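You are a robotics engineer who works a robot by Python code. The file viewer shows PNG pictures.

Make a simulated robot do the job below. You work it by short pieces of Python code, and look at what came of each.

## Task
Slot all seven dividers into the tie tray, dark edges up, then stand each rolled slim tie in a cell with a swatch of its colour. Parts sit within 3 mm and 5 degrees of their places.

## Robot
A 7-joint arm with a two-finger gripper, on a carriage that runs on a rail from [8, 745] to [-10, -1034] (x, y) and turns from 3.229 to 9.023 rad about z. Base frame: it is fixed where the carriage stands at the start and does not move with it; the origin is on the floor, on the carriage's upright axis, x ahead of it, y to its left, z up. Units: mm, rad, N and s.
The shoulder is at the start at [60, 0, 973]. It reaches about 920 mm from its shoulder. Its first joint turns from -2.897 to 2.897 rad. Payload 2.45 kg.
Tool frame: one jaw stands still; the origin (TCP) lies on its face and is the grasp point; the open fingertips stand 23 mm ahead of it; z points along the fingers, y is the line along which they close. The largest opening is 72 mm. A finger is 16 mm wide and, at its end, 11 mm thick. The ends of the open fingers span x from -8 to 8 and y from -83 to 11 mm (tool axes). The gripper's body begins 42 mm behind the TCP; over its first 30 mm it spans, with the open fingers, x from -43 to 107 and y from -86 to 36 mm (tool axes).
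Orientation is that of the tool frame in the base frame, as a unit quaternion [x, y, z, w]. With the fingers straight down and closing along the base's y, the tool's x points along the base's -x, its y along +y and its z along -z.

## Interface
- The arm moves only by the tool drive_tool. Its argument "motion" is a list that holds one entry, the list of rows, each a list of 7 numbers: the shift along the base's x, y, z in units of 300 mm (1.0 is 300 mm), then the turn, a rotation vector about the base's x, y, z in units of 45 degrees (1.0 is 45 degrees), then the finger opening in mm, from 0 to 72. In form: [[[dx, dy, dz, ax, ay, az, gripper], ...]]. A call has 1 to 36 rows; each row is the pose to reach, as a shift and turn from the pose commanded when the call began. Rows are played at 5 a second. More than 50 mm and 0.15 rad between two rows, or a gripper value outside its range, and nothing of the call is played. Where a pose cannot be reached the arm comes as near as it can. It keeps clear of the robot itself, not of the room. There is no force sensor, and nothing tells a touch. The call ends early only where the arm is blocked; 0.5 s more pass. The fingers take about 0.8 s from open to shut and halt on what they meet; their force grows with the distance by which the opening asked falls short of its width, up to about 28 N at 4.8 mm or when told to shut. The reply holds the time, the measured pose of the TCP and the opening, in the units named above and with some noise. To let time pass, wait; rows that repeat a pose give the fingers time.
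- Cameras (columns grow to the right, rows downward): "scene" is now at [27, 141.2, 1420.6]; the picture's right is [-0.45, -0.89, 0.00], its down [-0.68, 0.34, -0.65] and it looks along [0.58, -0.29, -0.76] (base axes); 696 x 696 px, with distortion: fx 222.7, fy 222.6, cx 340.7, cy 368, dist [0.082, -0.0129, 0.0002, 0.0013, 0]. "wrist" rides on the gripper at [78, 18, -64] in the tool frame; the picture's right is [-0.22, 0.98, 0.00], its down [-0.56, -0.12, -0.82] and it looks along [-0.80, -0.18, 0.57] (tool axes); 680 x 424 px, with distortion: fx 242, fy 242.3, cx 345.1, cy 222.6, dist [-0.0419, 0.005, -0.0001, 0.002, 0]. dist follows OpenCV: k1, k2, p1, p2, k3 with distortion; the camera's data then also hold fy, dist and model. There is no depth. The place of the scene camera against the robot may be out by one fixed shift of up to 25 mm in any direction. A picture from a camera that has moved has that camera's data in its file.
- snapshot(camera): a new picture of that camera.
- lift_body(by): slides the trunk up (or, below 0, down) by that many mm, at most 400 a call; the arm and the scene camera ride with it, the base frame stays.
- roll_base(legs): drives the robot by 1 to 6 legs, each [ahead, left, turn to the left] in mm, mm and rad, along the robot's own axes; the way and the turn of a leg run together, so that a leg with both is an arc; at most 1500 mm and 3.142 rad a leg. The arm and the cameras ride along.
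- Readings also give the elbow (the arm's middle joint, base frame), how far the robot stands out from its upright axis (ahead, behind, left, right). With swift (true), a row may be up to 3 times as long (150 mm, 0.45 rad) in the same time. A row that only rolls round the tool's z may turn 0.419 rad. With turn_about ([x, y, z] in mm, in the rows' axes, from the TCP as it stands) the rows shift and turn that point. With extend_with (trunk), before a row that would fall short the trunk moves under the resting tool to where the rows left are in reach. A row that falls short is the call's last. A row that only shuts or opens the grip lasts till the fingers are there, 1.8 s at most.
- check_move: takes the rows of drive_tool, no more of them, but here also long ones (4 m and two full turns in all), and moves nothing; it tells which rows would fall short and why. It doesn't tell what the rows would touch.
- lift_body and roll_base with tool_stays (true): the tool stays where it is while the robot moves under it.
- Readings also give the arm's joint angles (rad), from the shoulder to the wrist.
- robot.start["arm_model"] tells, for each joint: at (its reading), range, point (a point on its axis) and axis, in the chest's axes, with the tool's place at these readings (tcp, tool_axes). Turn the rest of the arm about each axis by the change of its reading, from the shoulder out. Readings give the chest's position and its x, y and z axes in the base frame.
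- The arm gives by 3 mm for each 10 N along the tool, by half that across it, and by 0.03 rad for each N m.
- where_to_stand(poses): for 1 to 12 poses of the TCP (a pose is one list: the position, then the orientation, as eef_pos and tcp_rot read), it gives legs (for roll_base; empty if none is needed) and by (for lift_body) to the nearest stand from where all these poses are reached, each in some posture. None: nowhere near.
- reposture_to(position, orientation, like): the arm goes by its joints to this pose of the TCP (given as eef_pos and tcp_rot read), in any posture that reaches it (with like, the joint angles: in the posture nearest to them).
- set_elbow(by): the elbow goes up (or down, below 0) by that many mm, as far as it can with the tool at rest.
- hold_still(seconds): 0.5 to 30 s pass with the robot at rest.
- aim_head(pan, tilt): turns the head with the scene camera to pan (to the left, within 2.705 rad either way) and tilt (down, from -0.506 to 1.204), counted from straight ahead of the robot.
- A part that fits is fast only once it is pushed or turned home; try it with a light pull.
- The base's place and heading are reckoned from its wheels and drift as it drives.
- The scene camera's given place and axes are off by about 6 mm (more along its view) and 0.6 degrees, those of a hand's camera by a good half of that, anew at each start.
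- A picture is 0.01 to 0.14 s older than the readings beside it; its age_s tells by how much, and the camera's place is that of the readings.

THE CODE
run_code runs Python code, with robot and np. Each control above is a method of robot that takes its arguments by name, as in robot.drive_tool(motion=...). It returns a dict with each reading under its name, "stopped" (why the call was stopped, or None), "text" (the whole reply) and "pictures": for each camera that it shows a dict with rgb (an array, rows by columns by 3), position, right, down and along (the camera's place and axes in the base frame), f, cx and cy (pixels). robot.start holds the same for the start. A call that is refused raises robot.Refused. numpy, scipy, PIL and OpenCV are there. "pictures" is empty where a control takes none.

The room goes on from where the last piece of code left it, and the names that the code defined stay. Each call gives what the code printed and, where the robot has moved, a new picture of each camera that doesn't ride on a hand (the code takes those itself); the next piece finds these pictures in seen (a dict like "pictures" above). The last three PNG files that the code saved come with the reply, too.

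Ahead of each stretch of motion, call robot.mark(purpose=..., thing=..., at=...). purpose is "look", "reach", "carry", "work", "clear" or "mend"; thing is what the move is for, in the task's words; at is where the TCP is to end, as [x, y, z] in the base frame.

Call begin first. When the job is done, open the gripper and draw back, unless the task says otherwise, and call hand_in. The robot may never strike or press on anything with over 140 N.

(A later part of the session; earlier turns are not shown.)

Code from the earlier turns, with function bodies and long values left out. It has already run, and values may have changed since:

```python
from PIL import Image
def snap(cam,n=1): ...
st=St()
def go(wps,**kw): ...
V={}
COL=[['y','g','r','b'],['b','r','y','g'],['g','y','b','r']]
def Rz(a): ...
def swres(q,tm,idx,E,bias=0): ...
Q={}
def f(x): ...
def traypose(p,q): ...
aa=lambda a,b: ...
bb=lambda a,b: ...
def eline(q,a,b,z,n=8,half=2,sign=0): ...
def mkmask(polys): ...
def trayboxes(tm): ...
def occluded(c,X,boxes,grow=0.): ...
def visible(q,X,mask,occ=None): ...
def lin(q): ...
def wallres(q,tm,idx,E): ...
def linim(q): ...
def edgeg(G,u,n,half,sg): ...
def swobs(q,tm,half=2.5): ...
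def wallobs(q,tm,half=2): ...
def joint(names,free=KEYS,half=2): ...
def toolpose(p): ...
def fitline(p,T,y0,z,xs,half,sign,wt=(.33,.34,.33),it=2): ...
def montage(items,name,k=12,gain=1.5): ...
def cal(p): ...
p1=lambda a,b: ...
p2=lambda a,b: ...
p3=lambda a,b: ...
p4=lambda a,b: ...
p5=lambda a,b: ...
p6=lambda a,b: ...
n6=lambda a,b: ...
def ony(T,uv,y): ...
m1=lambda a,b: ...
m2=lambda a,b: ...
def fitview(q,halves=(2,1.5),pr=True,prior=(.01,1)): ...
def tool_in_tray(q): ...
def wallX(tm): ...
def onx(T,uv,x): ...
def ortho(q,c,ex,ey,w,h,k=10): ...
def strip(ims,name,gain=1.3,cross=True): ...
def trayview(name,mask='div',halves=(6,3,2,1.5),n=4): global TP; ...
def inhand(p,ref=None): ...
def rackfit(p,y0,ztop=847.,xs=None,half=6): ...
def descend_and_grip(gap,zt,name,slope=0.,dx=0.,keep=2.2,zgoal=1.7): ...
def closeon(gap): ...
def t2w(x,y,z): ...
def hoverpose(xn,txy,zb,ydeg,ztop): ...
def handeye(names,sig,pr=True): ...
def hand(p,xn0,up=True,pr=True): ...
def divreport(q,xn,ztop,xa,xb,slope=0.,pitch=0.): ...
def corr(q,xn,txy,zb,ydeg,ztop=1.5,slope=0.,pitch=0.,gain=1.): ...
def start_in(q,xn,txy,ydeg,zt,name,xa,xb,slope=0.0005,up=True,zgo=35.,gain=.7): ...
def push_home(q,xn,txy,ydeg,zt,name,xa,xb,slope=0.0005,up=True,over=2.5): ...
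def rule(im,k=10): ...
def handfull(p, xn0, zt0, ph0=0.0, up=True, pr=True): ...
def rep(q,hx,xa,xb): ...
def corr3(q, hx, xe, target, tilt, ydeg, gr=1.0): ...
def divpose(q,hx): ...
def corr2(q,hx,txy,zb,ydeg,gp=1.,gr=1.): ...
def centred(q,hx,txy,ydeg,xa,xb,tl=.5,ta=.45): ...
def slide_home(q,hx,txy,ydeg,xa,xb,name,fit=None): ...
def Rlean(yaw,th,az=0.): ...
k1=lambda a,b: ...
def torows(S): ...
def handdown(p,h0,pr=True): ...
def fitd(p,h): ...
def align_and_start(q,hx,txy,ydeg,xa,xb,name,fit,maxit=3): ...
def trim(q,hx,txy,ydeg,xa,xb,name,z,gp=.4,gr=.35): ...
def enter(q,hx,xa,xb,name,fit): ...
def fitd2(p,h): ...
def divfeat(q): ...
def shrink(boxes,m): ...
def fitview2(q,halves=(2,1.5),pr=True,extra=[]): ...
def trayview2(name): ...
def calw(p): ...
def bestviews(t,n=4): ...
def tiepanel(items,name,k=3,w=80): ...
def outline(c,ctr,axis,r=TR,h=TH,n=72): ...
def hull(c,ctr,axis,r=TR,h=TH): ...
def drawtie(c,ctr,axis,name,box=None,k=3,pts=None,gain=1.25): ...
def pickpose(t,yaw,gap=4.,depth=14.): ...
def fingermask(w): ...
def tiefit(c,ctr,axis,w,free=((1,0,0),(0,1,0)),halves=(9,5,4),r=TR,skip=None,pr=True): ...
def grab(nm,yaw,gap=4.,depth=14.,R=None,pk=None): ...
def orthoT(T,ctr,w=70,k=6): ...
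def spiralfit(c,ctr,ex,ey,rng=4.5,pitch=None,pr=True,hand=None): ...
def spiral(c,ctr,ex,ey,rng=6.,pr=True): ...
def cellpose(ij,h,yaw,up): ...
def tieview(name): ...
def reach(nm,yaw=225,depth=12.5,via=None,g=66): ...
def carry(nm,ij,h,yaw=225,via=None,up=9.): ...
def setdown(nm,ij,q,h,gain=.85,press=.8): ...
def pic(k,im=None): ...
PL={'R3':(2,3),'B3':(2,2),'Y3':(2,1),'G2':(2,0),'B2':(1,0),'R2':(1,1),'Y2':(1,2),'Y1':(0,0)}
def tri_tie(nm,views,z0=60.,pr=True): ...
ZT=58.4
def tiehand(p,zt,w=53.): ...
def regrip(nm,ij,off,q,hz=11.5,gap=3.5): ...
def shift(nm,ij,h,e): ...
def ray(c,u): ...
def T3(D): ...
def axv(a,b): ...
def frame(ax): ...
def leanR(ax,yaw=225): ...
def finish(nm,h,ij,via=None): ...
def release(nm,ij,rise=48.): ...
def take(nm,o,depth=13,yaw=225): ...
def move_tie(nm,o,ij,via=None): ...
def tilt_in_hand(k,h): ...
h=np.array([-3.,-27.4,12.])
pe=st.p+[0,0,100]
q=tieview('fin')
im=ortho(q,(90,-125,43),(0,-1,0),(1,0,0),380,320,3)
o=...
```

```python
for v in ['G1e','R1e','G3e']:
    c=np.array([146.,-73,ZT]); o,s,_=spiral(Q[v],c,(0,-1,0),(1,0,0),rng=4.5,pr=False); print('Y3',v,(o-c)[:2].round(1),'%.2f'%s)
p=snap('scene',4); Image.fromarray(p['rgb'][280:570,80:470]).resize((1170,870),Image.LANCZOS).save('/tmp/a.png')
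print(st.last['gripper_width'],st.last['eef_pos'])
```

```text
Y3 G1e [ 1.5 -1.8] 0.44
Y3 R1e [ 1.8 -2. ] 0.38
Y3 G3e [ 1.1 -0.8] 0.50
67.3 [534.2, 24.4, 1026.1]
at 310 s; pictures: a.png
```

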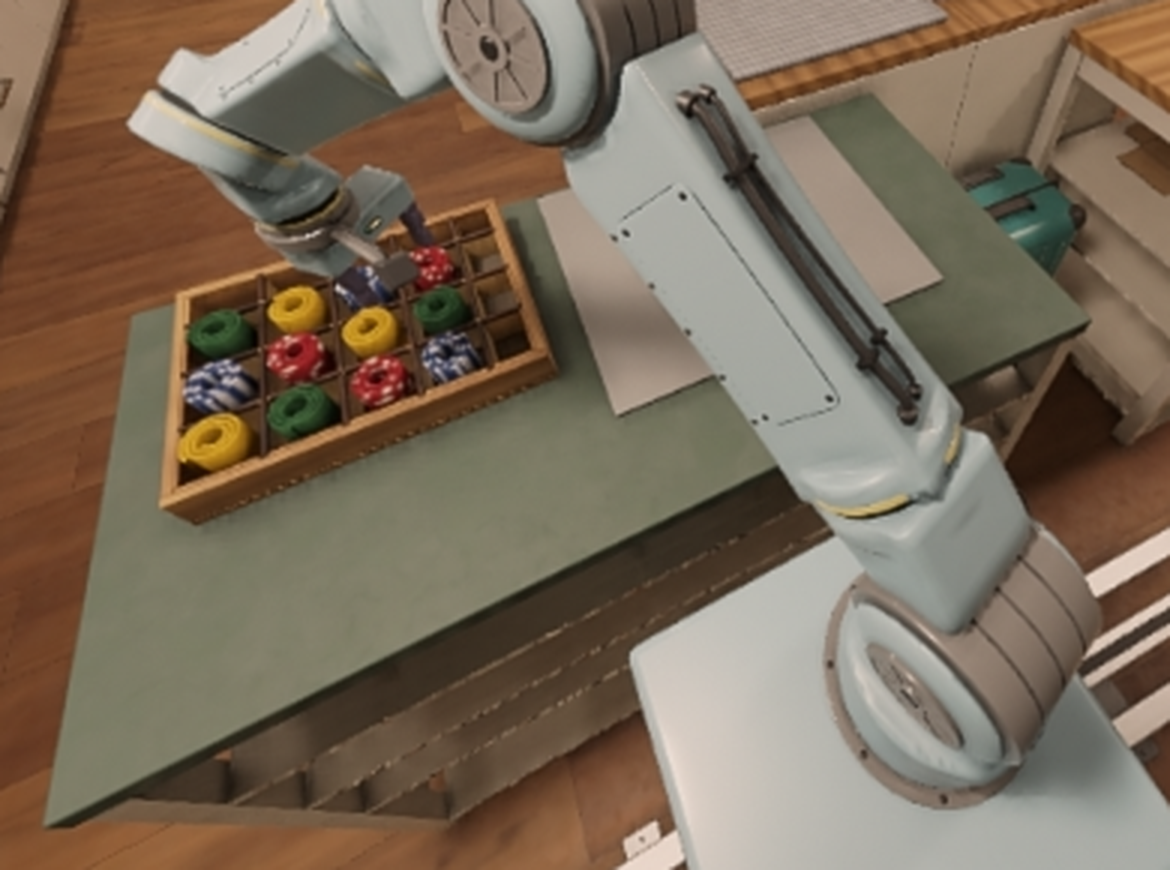

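Request:
hand_in()

```text
Handed in.
```

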